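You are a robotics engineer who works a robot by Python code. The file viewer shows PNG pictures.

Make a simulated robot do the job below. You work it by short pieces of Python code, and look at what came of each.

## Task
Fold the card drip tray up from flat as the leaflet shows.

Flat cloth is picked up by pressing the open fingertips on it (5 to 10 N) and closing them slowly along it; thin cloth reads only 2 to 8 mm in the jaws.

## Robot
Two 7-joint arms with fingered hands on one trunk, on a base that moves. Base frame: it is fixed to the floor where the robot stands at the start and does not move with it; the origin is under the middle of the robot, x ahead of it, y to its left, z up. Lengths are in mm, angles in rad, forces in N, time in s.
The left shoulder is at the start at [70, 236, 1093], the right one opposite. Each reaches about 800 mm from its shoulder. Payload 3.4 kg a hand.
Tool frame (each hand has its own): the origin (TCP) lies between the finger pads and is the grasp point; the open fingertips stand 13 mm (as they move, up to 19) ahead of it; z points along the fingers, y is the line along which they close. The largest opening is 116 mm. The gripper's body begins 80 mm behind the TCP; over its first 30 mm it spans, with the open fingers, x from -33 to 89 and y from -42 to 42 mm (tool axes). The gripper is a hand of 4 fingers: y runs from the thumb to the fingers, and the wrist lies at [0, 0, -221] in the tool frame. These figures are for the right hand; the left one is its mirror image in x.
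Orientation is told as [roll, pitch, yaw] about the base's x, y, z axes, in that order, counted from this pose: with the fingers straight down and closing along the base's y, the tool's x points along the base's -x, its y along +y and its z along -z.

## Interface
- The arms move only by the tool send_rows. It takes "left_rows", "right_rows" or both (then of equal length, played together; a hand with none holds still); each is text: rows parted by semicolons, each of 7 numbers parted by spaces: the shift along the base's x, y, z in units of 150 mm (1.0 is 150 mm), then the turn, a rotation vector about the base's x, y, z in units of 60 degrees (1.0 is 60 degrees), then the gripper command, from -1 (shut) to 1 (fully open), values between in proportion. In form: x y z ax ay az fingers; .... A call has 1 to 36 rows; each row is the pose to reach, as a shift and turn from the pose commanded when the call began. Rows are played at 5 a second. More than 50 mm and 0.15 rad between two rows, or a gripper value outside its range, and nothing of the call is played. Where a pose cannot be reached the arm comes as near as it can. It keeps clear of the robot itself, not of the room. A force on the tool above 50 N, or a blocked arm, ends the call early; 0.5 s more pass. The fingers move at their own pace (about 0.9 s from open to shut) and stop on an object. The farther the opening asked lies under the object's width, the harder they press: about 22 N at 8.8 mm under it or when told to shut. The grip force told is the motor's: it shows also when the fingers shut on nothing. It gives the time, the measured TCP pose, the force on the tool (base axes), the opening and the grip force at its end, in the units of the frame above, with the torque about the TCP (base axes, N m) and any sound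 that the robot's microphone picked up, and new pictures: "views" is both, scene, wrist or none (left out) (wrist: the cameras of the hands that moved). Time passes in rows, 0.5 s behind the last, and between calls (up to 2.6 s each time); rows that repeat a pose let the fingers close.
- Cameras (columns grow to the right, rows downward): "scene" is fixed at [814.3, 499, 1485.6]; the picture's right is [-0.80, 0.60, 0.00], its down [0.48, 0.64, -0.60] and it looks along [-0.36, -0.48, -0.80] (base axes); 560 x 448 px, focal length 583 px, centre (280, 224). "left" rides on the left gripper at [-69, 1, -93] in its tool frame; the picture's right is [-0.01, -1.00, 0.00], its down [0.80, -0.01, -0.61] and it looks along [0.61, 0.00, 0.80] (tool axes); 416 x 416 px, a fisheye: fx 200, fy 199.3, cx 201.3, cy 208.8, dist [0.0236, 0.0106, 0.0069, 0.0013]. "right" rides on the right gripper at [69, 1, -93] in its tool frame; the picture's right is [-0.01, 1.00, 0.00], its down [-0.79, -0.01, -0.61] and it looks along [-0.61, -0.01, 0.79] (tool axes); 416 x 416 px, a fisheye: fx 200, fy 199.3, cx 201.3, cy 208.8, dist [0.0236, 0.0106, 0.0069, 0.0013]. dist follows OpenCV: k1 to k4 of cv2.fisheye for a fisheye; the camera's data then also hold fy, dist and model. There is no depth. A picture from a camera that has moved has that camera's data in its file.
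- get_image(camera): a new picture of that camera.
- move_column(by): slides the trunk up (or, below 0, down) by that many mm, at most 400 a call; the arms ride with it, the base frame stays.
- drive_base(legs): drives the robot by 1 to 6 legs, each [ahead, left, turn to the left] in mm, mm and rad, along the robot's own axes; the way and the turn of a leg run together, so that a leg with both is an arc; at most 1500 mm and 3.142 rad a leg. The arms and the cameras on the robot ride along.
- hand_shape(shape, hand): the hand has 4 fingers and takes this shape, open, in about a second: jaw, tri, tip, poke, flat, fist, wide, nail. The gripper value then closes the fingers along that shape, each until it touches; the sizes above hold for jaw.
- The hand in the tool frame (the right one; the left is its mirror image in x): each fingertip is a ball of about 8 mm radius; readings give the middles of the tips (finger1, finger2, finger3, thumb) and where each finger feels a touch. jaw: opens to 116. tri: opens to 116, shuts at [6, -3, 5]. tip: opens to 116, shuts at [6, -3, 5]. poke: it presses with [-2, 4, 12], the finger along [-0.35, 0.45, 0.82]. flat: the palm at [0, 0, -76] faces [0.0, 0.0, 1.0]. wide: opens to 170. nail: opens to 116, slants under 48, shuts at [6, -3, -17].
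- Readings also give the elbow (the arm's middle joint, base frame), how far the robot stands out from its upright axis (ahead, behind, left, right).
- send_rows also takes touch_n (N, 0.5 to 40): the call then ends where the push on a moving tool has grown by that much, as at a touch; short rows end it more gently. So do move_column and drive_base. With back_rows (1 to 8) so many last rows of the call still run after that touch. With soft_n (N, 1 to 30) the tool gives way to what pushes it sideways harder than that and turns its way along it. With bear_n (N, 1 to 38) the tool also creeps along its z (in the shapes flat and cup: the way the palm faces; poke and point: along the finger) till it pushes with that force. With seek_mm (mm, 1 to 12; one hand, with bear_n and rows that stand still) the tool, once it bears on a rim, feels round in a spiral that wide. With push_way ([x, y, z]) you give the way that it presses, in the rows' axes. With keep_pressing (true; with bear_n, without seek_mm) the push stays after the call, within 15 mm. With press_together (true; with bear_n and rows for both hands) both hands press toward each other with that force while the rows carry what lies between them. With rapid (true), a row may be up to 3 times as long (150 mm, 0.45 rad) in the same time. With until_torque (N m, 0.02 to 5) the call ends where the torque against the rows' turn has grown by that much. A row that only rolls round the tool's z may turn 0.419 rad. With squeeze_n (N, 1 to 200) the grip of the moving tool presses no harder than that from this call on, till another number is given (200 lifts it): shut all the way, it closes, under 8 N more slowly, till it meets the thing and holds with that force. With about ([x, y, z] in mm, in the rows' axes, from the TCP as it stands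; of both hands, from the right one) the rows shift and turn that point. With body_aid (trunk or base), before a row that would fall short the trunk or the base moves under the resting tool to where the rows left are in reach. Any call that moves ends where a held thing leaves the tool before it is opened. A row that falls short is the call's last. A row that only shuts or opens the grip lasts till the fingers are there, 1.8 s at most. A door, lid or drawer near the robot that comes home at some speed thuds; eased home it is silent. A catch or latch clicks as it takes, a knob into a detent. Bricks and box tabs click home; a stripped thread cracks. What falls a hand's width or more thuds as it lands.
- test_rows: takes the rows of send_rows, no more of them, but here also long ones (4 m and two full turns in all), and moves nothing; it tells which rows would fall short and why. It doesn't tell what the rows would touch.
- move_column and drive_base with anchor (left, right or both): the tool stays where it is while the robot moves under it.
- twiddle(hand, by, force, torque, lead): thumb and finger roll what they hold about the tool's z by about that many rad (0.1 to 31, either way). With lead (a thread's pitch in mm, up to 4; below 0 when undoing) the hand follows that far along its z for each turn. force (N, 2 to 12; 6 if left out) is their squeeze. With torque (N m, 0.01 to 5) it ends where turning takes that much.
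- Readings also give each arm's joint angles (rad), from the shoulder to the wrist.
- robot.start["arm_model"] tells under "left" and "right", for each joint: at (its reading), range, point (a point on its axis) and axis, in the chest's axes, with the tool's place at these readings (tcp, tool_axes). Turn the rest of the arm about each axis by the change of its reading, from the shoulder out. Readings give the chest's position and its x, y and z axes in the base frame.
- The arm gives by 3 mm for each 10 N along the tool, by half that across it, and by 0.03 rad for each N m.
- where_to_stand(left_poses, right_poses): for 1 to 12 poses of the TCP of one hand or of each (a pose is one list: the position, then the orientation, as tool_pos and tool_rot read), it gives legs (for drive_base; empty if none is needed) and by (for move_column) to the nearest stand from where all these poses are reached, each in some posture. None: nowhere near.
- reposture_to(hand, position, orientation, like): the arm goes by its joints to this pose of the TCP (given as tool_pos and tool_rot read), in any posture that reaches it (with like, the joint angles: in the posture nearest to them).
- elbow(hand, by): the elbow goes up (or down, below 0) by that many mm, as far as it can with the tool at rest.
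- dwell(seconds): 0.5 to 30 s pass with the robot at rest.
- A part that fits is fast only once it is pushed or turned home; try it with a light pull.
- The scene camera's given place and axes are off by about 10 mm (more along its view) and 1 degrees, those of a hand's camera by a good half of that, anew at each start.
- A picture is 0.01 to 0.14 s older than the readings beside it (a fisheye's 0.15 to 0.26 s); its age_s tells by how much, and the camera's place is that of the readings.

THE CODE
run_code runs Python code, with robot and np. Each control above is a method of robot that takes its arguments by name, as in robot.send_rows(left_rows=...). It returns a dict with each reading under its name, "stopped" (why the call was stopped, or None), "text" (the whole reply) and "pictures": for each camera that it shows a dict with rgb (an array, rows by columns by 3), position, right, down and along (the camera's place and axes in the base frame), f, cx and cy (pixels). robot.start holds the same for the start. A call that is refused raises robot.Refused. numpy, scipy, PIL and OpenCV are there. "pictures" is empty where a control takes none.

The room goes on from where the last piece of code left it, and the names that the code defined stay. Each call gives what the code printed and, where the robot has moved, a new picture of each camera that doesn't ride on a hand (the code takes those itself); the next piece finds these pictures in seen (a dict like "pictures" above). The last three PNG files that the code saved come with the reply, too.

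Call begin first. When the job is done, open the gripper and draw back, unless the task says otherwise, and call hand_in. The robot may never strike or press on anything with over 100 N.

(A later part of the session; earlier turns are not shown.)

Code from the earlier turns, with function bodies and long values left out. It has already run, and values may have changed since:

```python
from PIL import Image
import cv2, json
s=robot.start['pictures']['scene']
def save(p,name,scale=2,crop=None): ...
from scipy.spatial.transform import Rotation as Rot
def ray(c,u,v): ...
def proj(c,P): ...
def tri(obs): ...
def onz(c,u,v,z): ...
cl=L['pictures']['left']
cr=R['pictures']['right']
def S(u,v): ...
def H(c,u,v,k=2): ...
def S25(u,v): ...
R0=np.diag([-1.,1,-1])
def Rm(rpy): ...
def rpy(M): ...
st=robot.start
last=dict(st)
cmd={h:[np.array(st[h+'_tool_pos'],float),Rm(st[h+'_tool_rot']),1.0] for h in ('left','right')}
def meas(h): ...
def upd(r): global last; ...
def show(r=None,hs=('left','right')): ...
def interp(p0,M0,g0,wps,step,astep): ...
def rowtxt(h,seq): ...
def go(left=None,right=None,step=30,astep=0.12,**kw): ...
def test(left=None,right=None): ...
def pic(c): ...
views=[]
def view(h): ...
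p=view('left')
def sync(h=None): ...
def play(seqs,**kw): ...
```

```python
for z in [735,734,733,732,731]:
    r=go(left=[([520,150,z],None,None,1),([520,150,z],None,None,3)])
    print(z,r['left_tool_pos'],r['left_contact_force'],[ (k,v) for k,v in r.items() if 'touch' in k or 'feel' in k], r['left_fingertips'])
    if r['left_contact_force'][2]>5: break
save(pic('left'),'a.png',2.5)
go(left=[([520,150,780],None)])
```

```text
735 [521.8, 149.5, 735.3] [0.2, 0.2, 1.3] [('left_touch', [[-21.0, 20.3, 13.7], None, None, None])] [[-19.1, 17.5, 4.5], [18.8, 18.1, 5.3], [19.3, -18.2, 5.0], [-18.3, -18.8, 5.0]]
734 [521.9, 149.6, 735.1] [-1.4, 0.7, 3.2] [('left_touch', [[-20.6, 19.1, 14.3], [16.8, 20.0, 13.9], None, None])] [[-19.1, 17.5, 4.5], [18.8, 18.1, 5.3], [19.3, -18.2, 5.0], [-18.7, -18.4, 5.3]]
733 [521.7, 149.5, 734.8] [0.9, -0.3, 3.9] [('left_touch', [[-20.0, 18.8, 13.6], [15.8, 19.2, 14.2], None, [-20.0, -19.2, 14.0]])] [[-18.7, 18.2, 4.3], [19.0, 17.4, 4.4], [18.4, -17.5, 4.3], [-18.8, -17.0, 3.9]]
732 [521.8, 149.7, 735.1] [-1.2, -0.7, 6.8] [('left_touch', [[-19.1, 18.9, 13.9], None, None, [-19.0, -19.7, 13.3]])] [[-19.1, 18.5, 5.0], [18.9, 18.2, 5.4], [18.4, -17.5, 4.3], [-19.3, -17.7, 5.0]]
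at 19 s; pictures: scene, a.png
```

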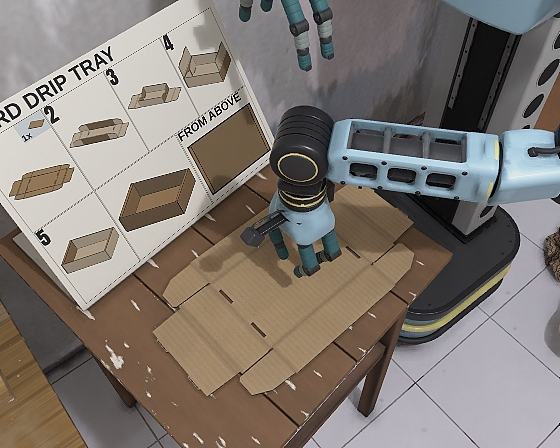

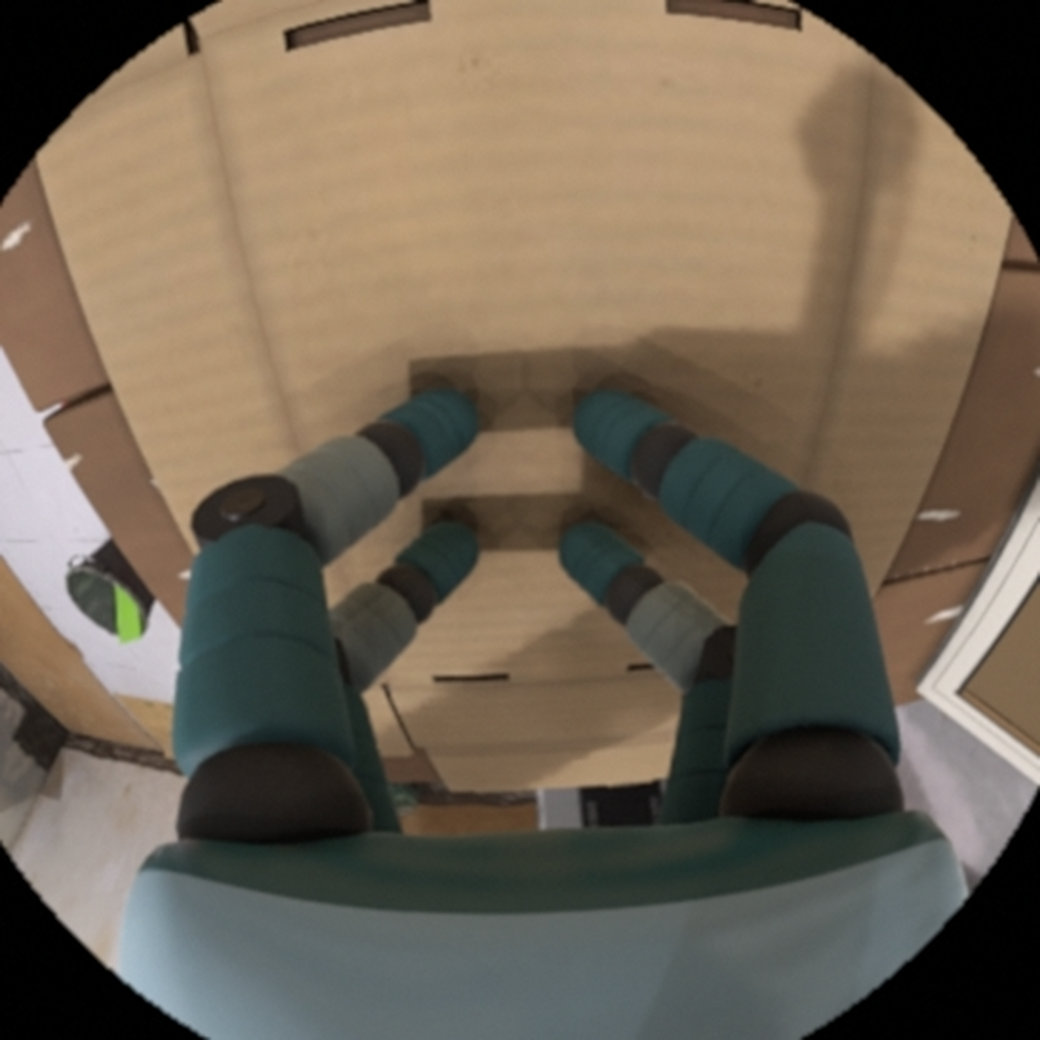

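```python
go(left=[([480,330,900],None,1)])
upd(robot.move_column(by=-60)); sync(); show()
go(right=[([420,110,944],Rm([0,0,0])),([470,120,860],None)]); show(); robot.dwell(seconds=0.5); p=view('right'); save(p,'a.png',2.5)
go(right=[([390,130,790],Rm([0,0,0]))]); show(); robot.dwell(seconds=0.5); p=view('right'); save(p,'b.png',2.5)
go(right=[([590,130,810],Rm([0,-0.3,0]))]); show(); robot.dwell(seconds=0.5); p=view('right'); save(p,'c.png',2.5)
```

```text
left pos [479.2, 330.0, 839.9] rot [0.001, 0.007, 0.0] F [0.4, 0.6, 0.2] gap 115.6 grip 0.1
right pos [410.5, -27.3, 944.7] rot [-0.001, 0.001, 0.002] F [-0.1, 0.5, -0.5] gap 115.7 grip 0.0
t 22.9 stopped None []
left pos [479.5, 329.4, 838.3] rot [0.001, 0.007, 0.0] F [-0.1, -0.3, -0.5] gap 115.6 grip 0.1
right pos [468.1, 119.5, 859.9] rot [-0.001, 0.001, 0.002] F [0.2, 0.1, 0.4] gap 115.7 grip 0.0
t 25.9 stopped None []
left pos [479.6, 329.3, 838.0] rot [0.002, 0.007, 0.0] F [0.4, -0.3, -0.9] gap 115.6 grip 0.0
right pos [388.7, 129.2, 788.6] rot [-0.001, 0.001, 0.002] F [-0.4, -0.1, 0.9] gap 115.7 grip 0.1
t 27.7 stopped None []
SHORT ['right hand out of reach, approached as far as the arm can: row 7 (row 7: joint 2 at its end (1 is at the shoulder); short by 16.0 mm and 0.017 rad)']
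left pos [479.3, 329.2, 838.6] rot [0.002, 0.007, -0.002] F [-0.2, 0.7, 0.6] gap 115.6 grip 0.0
right pos [575.0, 127.6, 808.5] rot [0.003, -0.282, 0.0] F [0.7, 0.1, 0.0] gap 115.7 grip 0.0
t 30.2 stopped None ['right hand out of reach, approached as far as the arm can: row 7 (row 7: joint 2 at its end (1 is at the shoulder); short by 16.0 mm and 0.017 rad)']
at 31 s; pictures: scene, a.png, b.png, c.png
```

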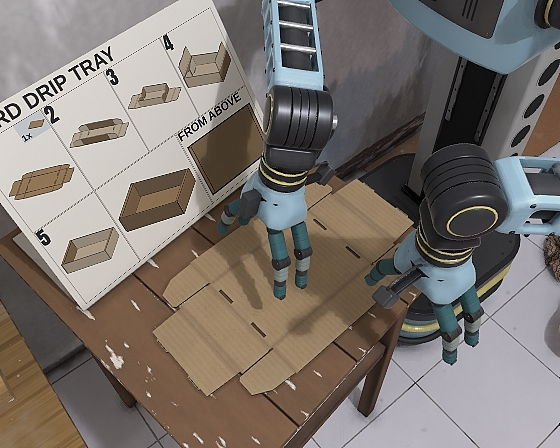

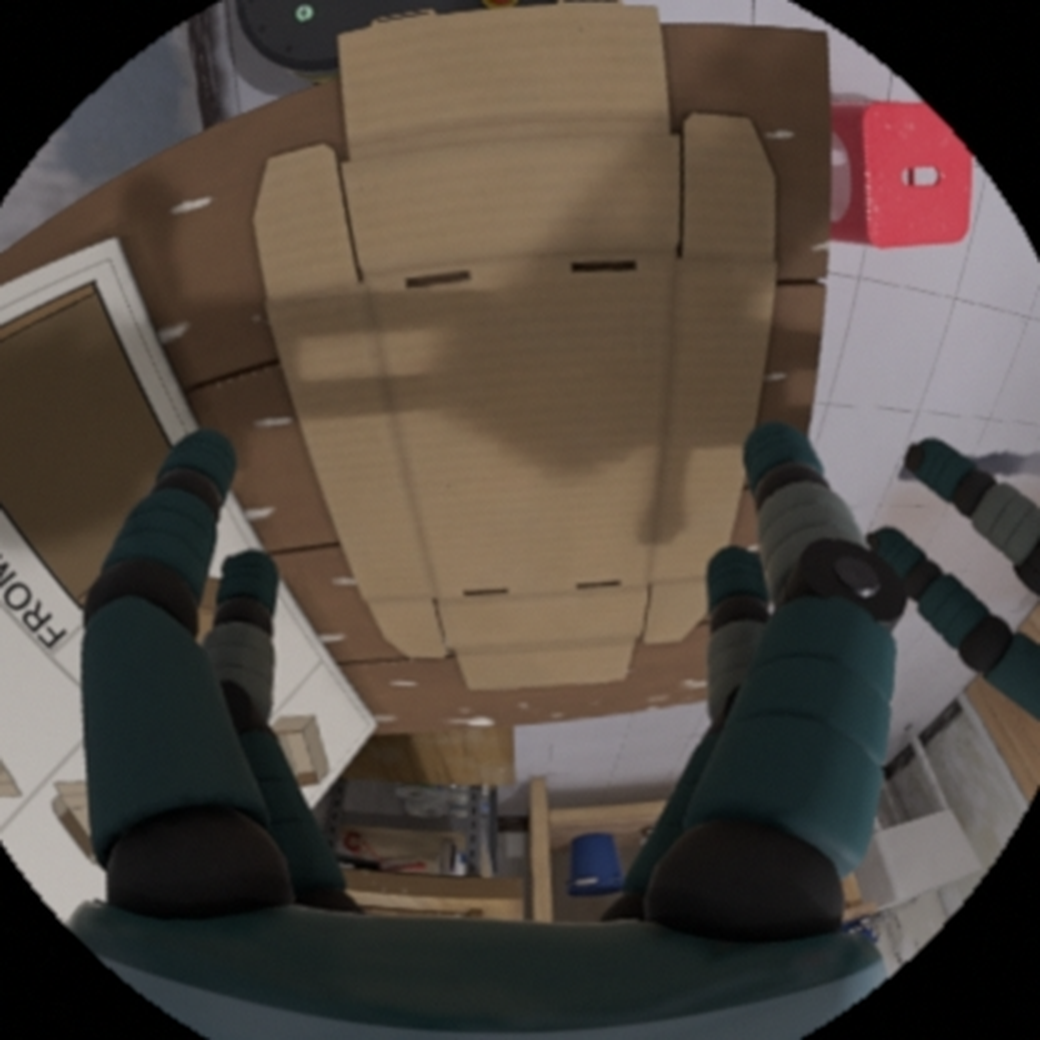

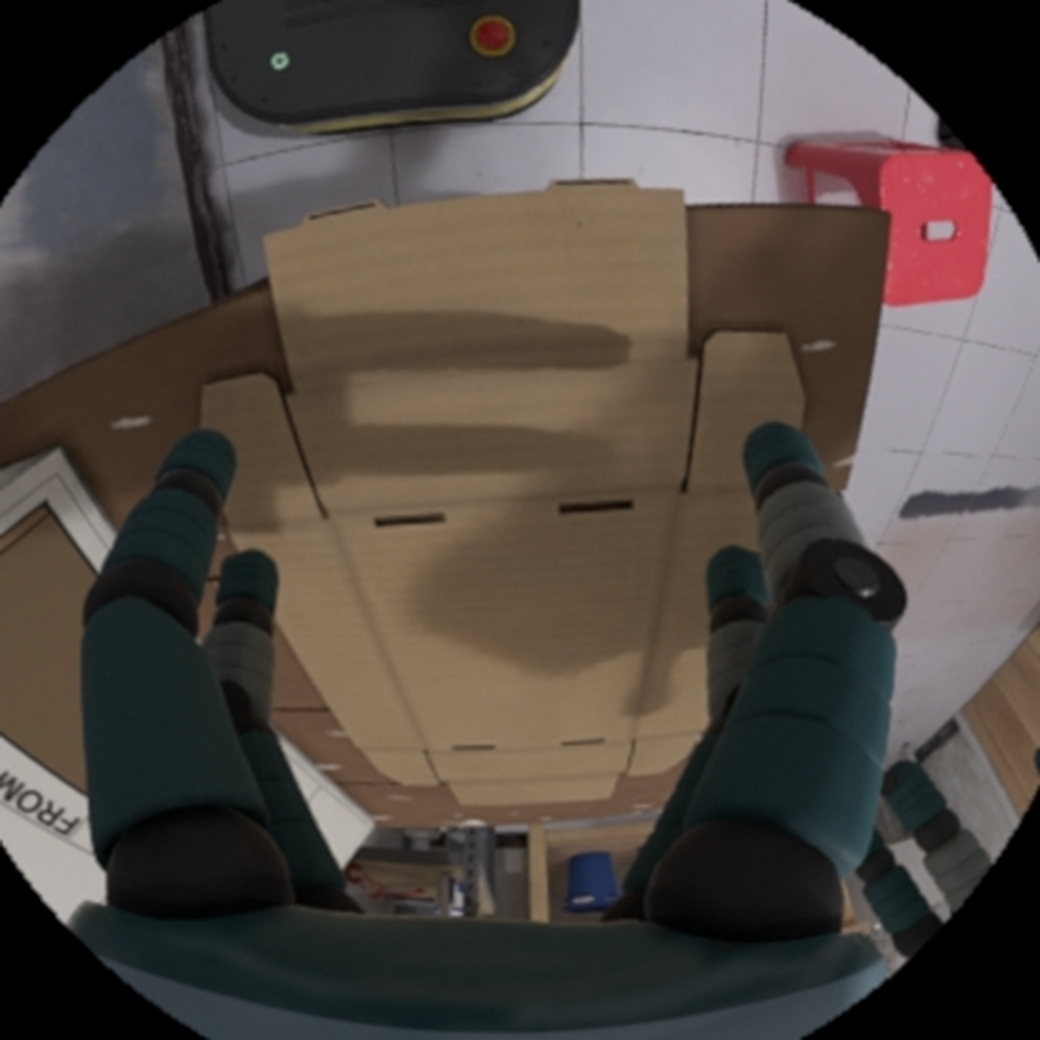

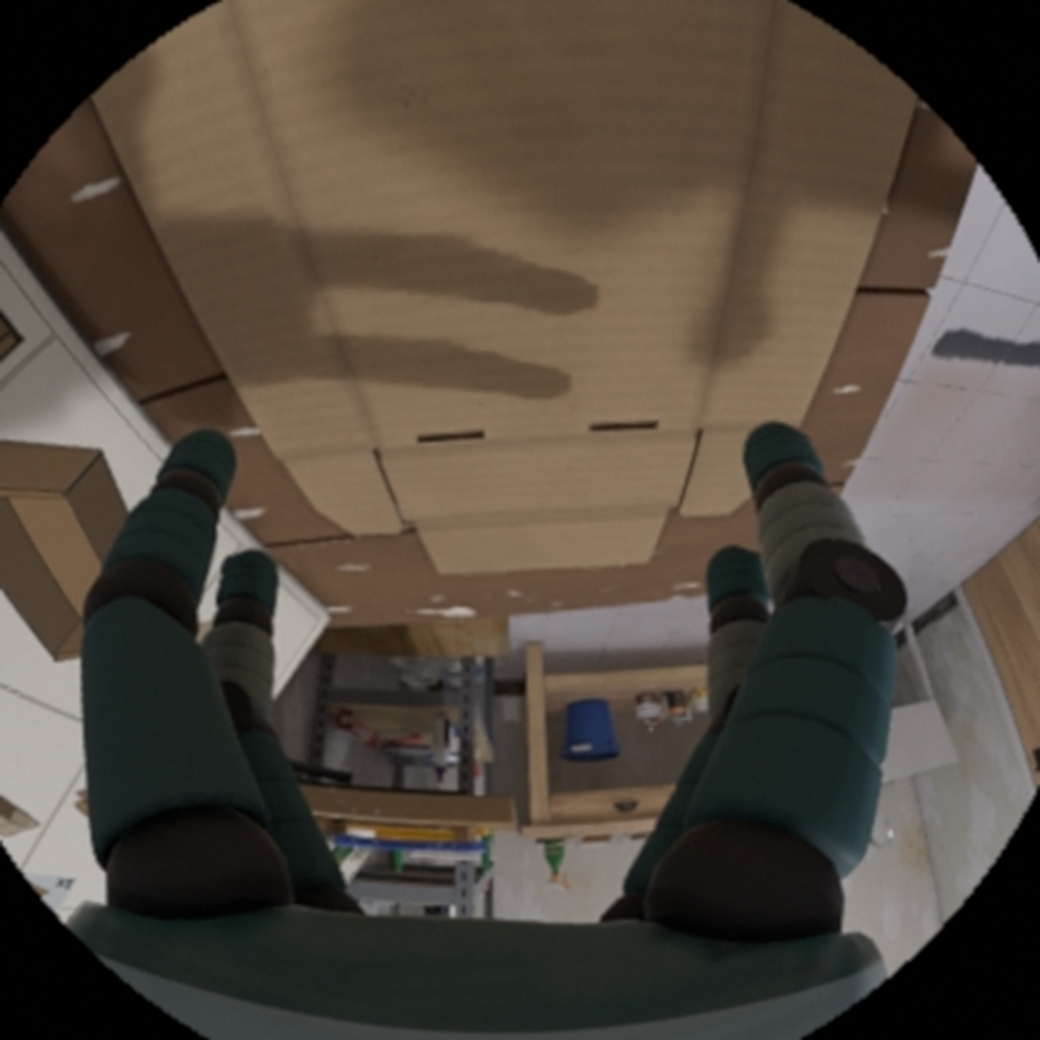

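```python
from scipy.optimize import least_squares
O={
0:dict(nr=(643,267),nl=(574,264),fr=(664,54),fl=(584,41)),
1:dict(nr=(527,259),nl=(596,259),fr=(515,417),fl=(572,414),Fnr=(498,138),Fnl=(631,146),Ffr=(490,483),T1=(697,155),LB1=(356,211),LB2=(425,513)),
2:dict(fl=(523,158),fr=(666.5,156),nl=(542,480),nr=(652,473),cfl=(453,155),cfr=(730,152),cnl=(491,488),cnr=(697,478),Fnl=(511,597),Fnr=(671,590),Wfl=(360,172),Wfr=(810,166),Wnl=(415,489),Efl=(376,43),Efr=(787,41),Enl=(453,561),T1=(415,597)),
3:dict(fl=(467.5,389),fr=(621,381),nl=(501,649),nr=(603,642),cfl=(396,386),cfr=(692,370),cnl=(457,657),cnr=(648,643),Ffl=(372,151),Ffr=(686,131),Fnl=(480,724),Fnr=(627,719),Wfl=(304,402),Wfr=(779,372),Wnl=(394,657),Efl=(302,268),Efr=(767,241),Enl=(425,700),Enr=(683,687),T2=(118,109),T1=(397,723)),
4:dict(nl=(480,415),nr=(650,406),cnl=(402,430),cnr=(723,412),Fnl=(455,601),Fnr=(680,587),Wnl=(300,440),Enl=(364,546),LB1=(900,497)),
5:dict(nr=(438,279),nl=(603.5,266),fr=(485.5,592.5),fl=(598,584),cnr=(361,281),cnl=(680,256),cfr=(435,599),cfl=(650,584),Fnr=(339,35),Fnl=(657,7),Ffr=(468,688),Ffl=(627,679),Wnr=(266,302),Wnl=(776,262),Wfr=(368,602),Enr=(270,157),Enl=(748,118),Efr=(408,655),Efl=(684,640),T1=(827,32),LB1=(117,238),LB2=(377,725)),
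6:dict(nr=(410,520),nl=(596,507),fr=(474,747.5),fl=(583,742),cnr=(326,516),cnl=(684,490),cfr=(426,750),cfl=(634,740),Fnr=(264,238),Fnl=(684,190),Ffr=(460,804),Ffl=(612,798),Enr=(203,385),Enl=(785,334),T1=(888,212),LB1=(61,448)),
7:dict(fr=(451,437),fl=(624,426),cfr=(377,450),cfl=(700,430),Ffr=(440,574),Ffl=(651,562),Wfr=(274,458),Efr=(351,535),Efl=(731,514),LB2=(330,619)),
}
obs=[]
for i,d in O.items():
    k=2 if i<2 else 2.5
    for n,(u,v) in d.items(): obs.append((views[i][0],views[i][1],n,u/k-.5,v/k-.5))
for n,(u,v) in dict(nr=(809,267),nl=(959,392),fr=(387,592),fl=(533,740),cnr=(750,205),cnl=(1043,448),cfr=(313,533),cfl=(596,826),Fnr=(974,61),Fnl=(1232,260),Ffr=(56,751),Ffl=(302,1039),Wfr=(228,440),Wfl=(705,936),Wnr=(662,128),Efr=(103,586),Efl=(505,1034),Enr=(816,66),Enl=(1233,400)).items():
    obs.append(('scene',s,n,*S(u,v)[1:]))
for n,(u,v) in dict(T1=(1132,636),LB1=(703,384),LB2=(215,778)).items(): obs.append(('scene',s,n,*S25(u,v)[1:]))
names=sorted({o[2] for o in obs})
def corr(c,x):
    A=np.stack([c['right'],c['down'],c['along']],1); U,_,Vt=np.linalg.svd(A); A=U@Vt
    B=A@Rot.from_rotvec(x[:3]).as_matrix(); c=dict(c)
    c['position']=np.array(c['position'])+A@x[3:6]; c['right'],c['down'],c['along']=B.T; return c
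X0=np.array([onz(*[(o[1],o[3],o[4]) for o in obs if o[2]==n][0],722) for n in names])
ci={'left':0,'right':1,'scene':2}
def res(x):
    P=x[18:].reshape(-1,3); out=[]
    for h,c,n,u,v in obs:
        out+=list((proj(corr(c,x[6*ci[h]:6*ci[h]+6]),P[names.index(n)])[0]-[u,v])/0.6)
    for j in range(3):
        out+=list(x[6*j:6*j+3]/0.012)+list(x[6*j+3:6*j+6]/(4 if j<2 else 10))
    for n in ('nr','nl','fr','fl'): out.append((P[names.index(n),2]-721.3)/0.7)
    out.append((P[names.index('T2'),2]-719)/1)
    return np.array(out)
sol=least_squares(res,np.r_[np.zeros(18),X0.ravel()],loss='soft_l1',x_scale='jac')
CAL={h:sol.x[6*j:6*j+6] for h,j in ci.items()}
print({h:np.round(v,4) for h,v in CAL.items()}, np.sqrt(np.mean(sol.fun[:2*len(obs)]**2))*.6)
PT=dict(zip(names,sol.x[18:].reshape(-1,3)))
C0=np.mean([PT[k] for k in ('cnr','cnl','cfr','cfl')],0)
d=(PT['cfr']+PT['cfl']-PT['cnr']-PT['cnl']); th=np.arctan2(d[1],d[0]); print(C0,th,np.degrees(th))
Rz=lambda a: Rot.from_euler('z',a).as_matrix()
for n in names: print(n,np.round(PT[n],1),np.round(Rz(-th)@(PT[n]-C0),1))
def pic(c): return corr(robot.get_image(camera=c)['pictures'][c],CAL[c])
```

```text
{'left': array([-1.8000e-03, -3.5000e-03,  6.6000e-03, -3.2270e-01,  5.5347e+00,
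        1.6539e+00]), 'right': array([-1.1200e-02,  6.0000e-04,  9.0000e-04, -4.7960e-01, -4.9840e+00,
        3.9662e+00]), 'scene': array([-0.0216, -0.0154,  0.0239,  8.9333, -0.0152,  4.2596])} 0.4842346348442538
[529.96547988 135.00788662 720.87759608] 0.08023532483765264 4.597145481058683
Efl [686.1 251.1 722.1] [165.  103.2   1.3]
Efr [702.8  44.4 720.4] [ 165.  -104.2   -0.5]
Enl [357.6 225.2 720. ] [-164.6  103.7   -0.9]
Enr [373.6  18.9 720.3] [-165.2 -103.2   -0.6]
Ffl [733.8 215.6 722. ] [209.6  64.    1.1]
Ffr [745.   88.1 720.8] [ 2.106e+02 -6.400e+01 -1.000e-01]
Fnl [315.  182.3 718. ] [-210.5   64.4   -2.9]
Fnr [325.7  54.4 720.1] [-210.1  -64.    -0.8]
LB1 [393.1 -69.8 723.1] [-152.8 -193.1    2.2]
LB2 [8.054e+02 1.000e-01 7.249e+02] [ 263.8 -156.5    4. ]
T1 [308.5 261.  715.1] [-210.7  143.4   -5.7]
T2 [777.5 336.6 719. ] [262.9 181.1  -1.9]
Wfl [619.7 262.7 719.8] [ 99.7 120.1  -1.1]
Wfr [639.2  23.2 721.2] [  99.9 -120.2    0.3]
Wnl [421.  245.6 721.8] [-99.7 118.9   0.9]
Wnr [439.9   9.  724.8] [ -99.9 -118.4    3.9]
cfl [625.4 214.  720.9] [101.4  71.1  -0. ]
cfr [636.7  72.3 721.2] [101.3 -71.1   0.4]
cnl [423.1 197.8 720.8] [-1.015e+02  7.110e+01 -1.000e-01]
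cnr [434.7  56.  720.6] [-101.3  -71.1   -0.3]
fl [623.4 179.  721.5] [96.6 36.4  0.6]
fr [629.4 106.3 721.4] [ 96.8 -36.6   0.6]
nl [430.5 163.6 721.2] [-96.8  36.5   0.3]
nr [436.5  90.9 721.2] [-96.7 -36.5   0.3]
at 31 s; pictures: none, as the robot has not moved
```

```python
def rect(c,C,th,z,ur=(-240,240),vr=(-150,150),k=3,grid=True):
    us=np.arange(ur[0],ur[1],1/k); vs=np.arange(vr[1],vr[0],-1/k)
    U,V=np.meshgrid(us,vs); P=np.stack([U.ravel(),V.ravel(),0*U.ravel()],1)@Rz(th).T+[C[0],C[1],z]
    uv=proj(c,P).astype(np.float32)
    im=cv2.remap(c['rgb'],uv[:,0].reshape(U.shape),uv[:,1].reshape(U.shape),cv2.INTER_CUBIC)
    if grid:
        for u in range(int(np.ceil(ur[0]/10))*10,ur[1],10):
            x=int((u-ur[0])*k); cv2.line(im,(x,0),(x,14 if u%50==0 else 6),(255,0,0),1)
            if u%50==0: cv2.putText(im,str(u),(x-12,28),0,0.45,(255,0,0),1)
        for v in range(int(np.ceil(vr[0]/10))*10,vr[1],10):
            y=int((vr[1]-v)*k); cv2.line(im,(0,y),(14 if v%50==0 else 6,y),(255,0,0),1)
            if v%50==0: cv2.putText(im,str(v),(16,y+4),0,0.45,(255,0,0),1)
    return im
Image.fromarray(rect(corr(views[3][1],CAL['left']),C0,th,721.3,ur=(50,240),vr=(-130,130),k=4)).save('a.png')
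Image.fromarray(np.clip(rect(corr(views[6][1],CAL['right']),C0,th,721.3,ur=(-240,-50),vr=(-130,130),k=4)*1.3,0,255).astype(np.uint8)).save('b.png')
Image.fromarray(rect(corr(s,CAL['scene']),C0,th,721.3,ur=(-260,300),vr=(-220,220),k=2.5)).save('c.png')
```

```text
at 31 s; pictures: a.png, b.png, c.png
```

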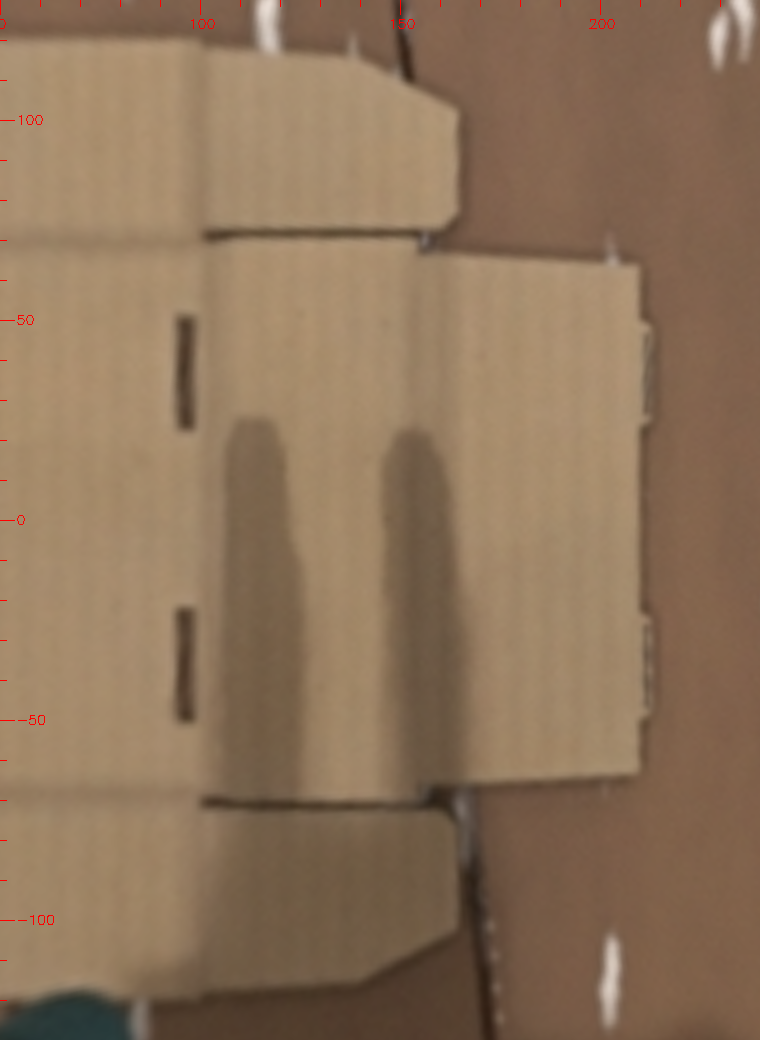

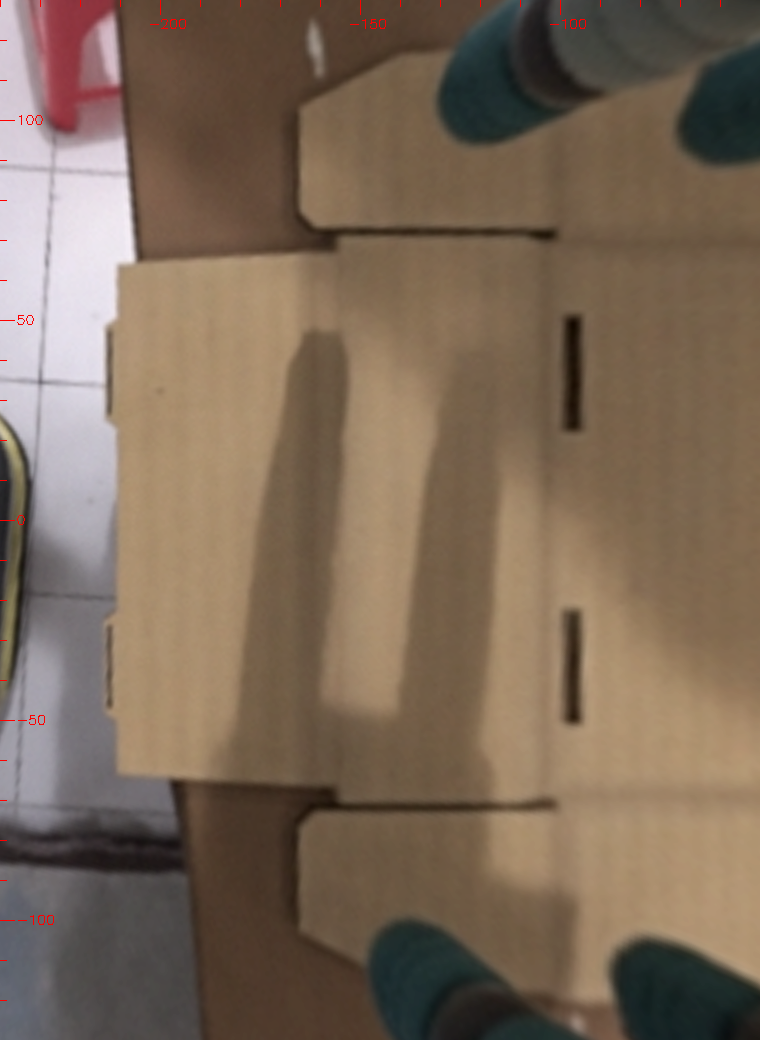

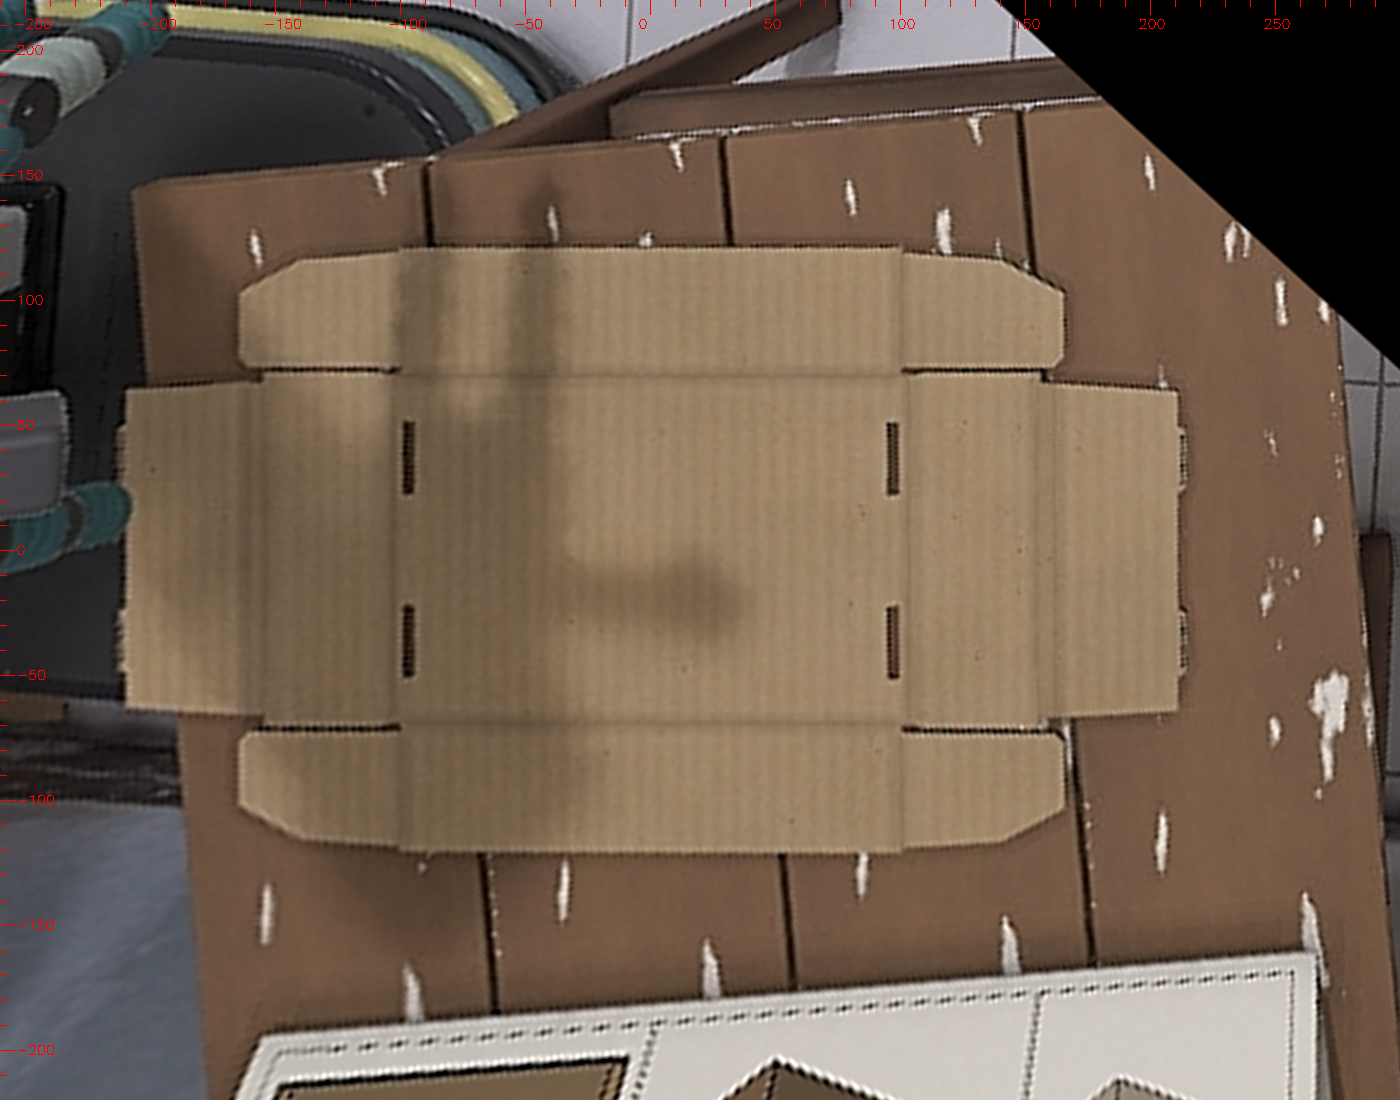

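```python
go(right=[([480,120,850],Rm([0,0,0]))])
r=upd(robot.hand_shape(shape='nail',hand='left')); print(r['left_fingertips'],r['left_finger_gap'])
for g in [80,60,48,40,30,20,10]:
    r=go(left=[(None,None,-1+2*g/116,1),(None,None,None,4)]); print(g,r['left_finger_gap'],r['left_fingertips'])
r=go(left=[(None,None,-1+2*40/116,1),(None,None,None,4)])
save(pic('left'),'a.png',2.5)
print(test(left=[([560,190,800],None)]))
```

```text
[[-18.8, 65.8, 4.4], [19.2, 65.9, 5.6], [19.2, -66.0, 4.6], [-19.2, -67.0, 5.1]] 115.6
80 81.5 [[-18.9, 47.4, 4.8], [19.4, 46.1, 4.7], [18.9, -48.3, 5.0], [-18.9, -47.7, 5.5]]
60 59.7 [[-18.5, 37.5, -5.5], [19.4, 38.1, -7.3], [19.5, -37.2, -5.9], [-19.0, -38.0, -6.1]]
48 48.2 [[-19.2, 28.8, -12.8], [19.3, 28.8, -13.3], [18.8, -28.5, -14.3], [-19.0, -28.8, -13.9]]
40 40.5 [[-19.2, 26.1, -16.7], [18.7, 26.3, -16.2], [18.6, -25.7, -16.2], [-19.3, -25.9, -15.5]]
30 29.3 [[-18.9, 22.6, -17.0], [18.8, 22.4, -16.7], [18.8, -23.2, -17.0], [-19.0, -23.8, -17.6]]
20 19.4 [[-19.2, 17.3, -17.1], [19.0, 18.3, -16.9], [19.6, -17.8, -17.0], [-19.5, -17.9, -17.3]]
10 10.2 [[-18.4, 12.3, -18.2], [18.7, 12.7, -17.9], [19.1, -13.6, -17.2], [-19.0, -14.1, -18.7]]
every row is in reach
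left fingertips at the last pose, as now bent (base frame): [[579.0, 215.0, 814.0], [541.0, 215.0, 814.0], [541.0, 163.0, 814.0], [579.0, 163.0, 814.0]]
at 47 s; pictures: scene, a.png
```

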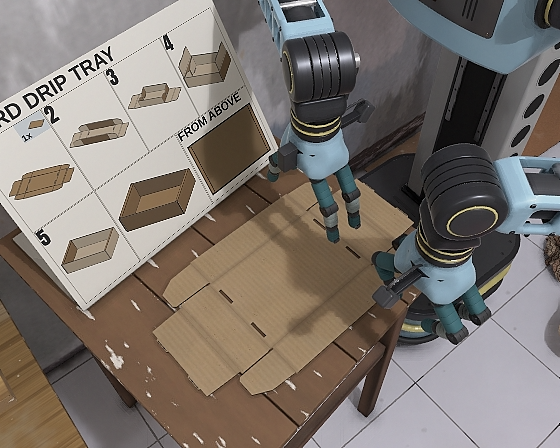

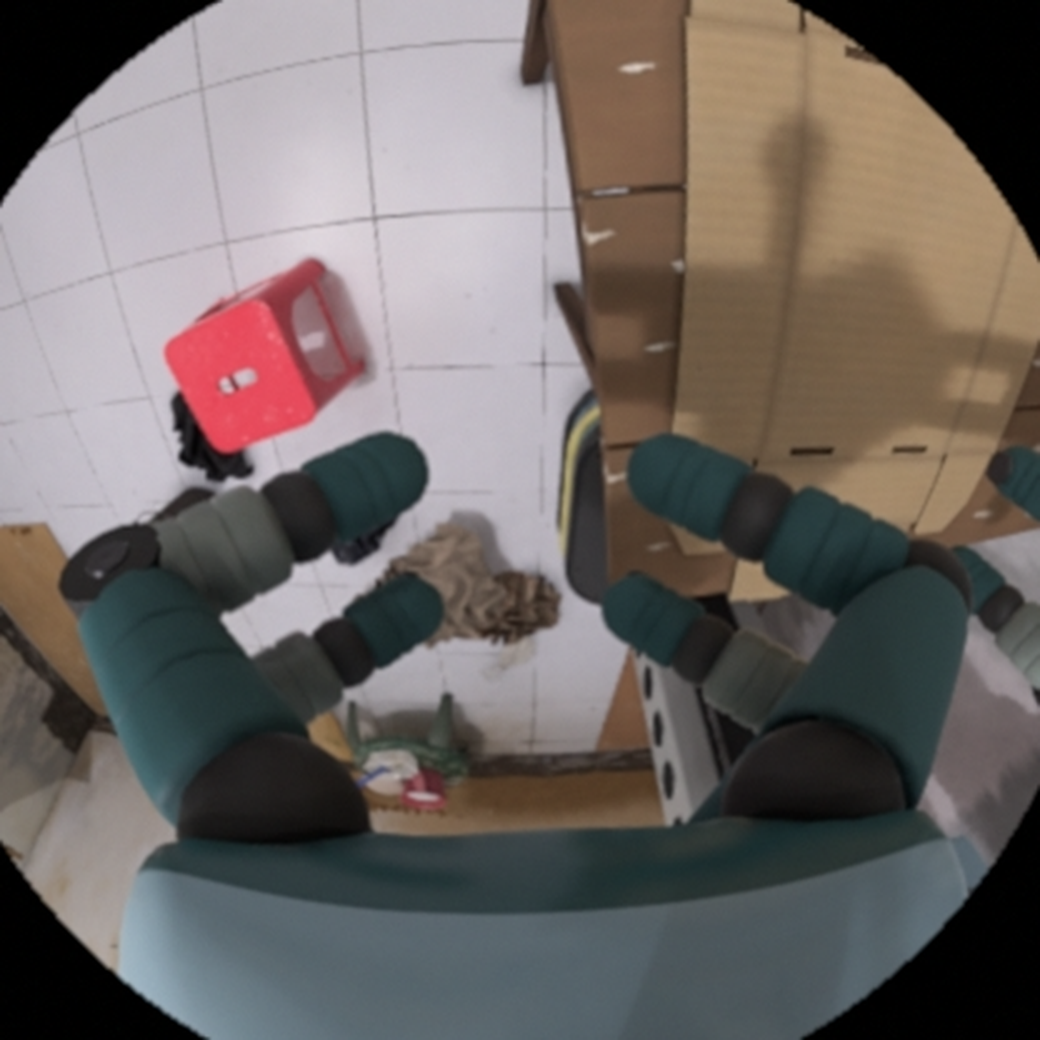

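```python
sc=corr(s,CAL['scene'])
p=sc['position']+sc['along']*300
print(p)
# tool x along camera's view (camera mount at -x faces the scene camera), z toward picture left
xa=sc['along']; za=np.array([0.8,-0.6,0]); za=za-xa*(za@xa); za/=np.linalg.norm(za); M=np.stack([xa,np.cross(za,xa),za],1)
print(rpy(M))
print(test(left=[([600,350,1050],Rm([0,-0.7,0])),(p,M)]))
```

```text
[ 703.65304159  358.50141293 1239.45788358]
[-1.5924456  -0.94277904  0.95404714]
every row is in reach
left fingertips at the last pose, as now bent (base frame): [[710.0, 393.0, 1238.0], [697.0, 375.0, 1207.0], [672.0, 341.0, 1238.0], [685.0, 359.0, 1268.0]]
at 47 s; pictures: scene
```

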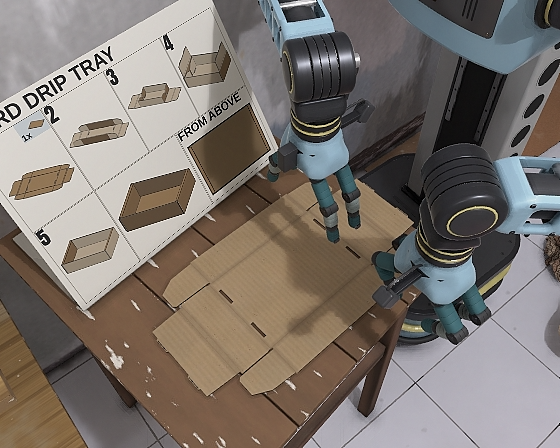

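```python
go(left=[([600,350,1050],Rm([0,-0.7,0])),(p,M)],step=40); show(hs=['left'])
def toolrect(c,h,x=-19,k=4):
    P0,M0=meas(h)
    ys=np.arange(-110,110,1/k); zs=np.arange(-130,40,1/k); Y,Z=np.meshgrid(ys,zs)
    P=np.stack([0*Y.ravel()+x,Y.ravel(),Z.ravel()],1)@M0.T+P0
    uv=proj(c,P).astype(np.float32)
    im=cv2.remap(c['rgb'],uv[:,0].reshape(Y.shape),uv[:,1].reshape(Y.shape),cv2.INTER_CUBIC)
    for y in range(-100,110,20): cv2.line(im,(int((y+110)*k),0),(int((y+110)*k),10),(255,0,0),1); cv2.putText(im,str(y),(int((y+110)*k)-12,24),0,0.4,(255,0,0),1)
    for z in range(-120,40,20): cv2.line(im,(0,int((z+130)*k)),(10,int((z+130)*k)),(255,0,0),1); cv2.putText(im,str(z),(12,int((z+130)*k)+4),0,0.4,(255,0,0),1)
    for t in last[h+'_fingertips']:
        if abs(t[0]-x)<12: cv2.circle(im,(int((t[1]+110)*k),int((t[2]+130)*k)),8*k,(255,255,0),1)
    return im
ims=[]
upd(robot.dwell(seconds=0.5)); ims.append(toolrect(pic('scene'),'left'))
def grip(h,g,n=4): return go(**{h:[(None,None,max(-1,min(1,-1+2*g/116)),1),(None,None,None,n)]})
grip('left',0); ims.append(toolrect(pic('scene'),'left'))
upd(robot.hand_shape(shape='jaw',hand='left')); cmd['left'][2]=1; ims.append(toolrect(pic('scene'),'left'))
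grip('left',0,6); ims.append(toolrect(pic('scene'),'left'))
Image.fromarray(np.vstack([np.hstack(ims[:2]),np.hstack(ims[2:])])).save('a.png')
ims=[]
for sh in ['poke','flat','fist','wide']:
    r=upd(robot.hand_shape(shape=sh,hand='left')); cmd['left'][2]=1; upd(robot.dwell(seconds=0.5)); print(sh,r['left_fingertips']); ims.append(toolrect(pic('scene'),'left'))
Image.fromarray(np.vstack([np.hstack(ims[:2]),np.hstack(ims[2:])])).save('b.png')
```

```text
left pos [704.2, 358.0, 1236.6] rot [-1.6, -0.939, 0.967] F [-0.2, -0.6, 0.2] gap 39.3 grip 0.1
t 51.8 stopped None []
poke [[-19.1, 10.5, -18.9], [18.5, 11.8, -18.5], [19.0, -12.0, -18.6], [-3.0, 4.4, 4.9]]
flat [[-19.6, 16.8, 13.9], [18.6, 11.1, 13.5], [19.2, -10.5, 12.7], [-9.1, 17.1, 3.2]]
fist [[-18.6, -14.3, 2.4], [18.8, 4.3, 11.1], [19.2, -5.1, 10.9], [-8.0, -1.2, 6.2]]
wide [[-18.9, 66.7, 5.1], [19.4, 66.1, 6.1], [18.7, -68.6, 3.8], [-17.1, -88.4, -8.1]]
at 68 s; pictures: scene, a.png, b.png
```

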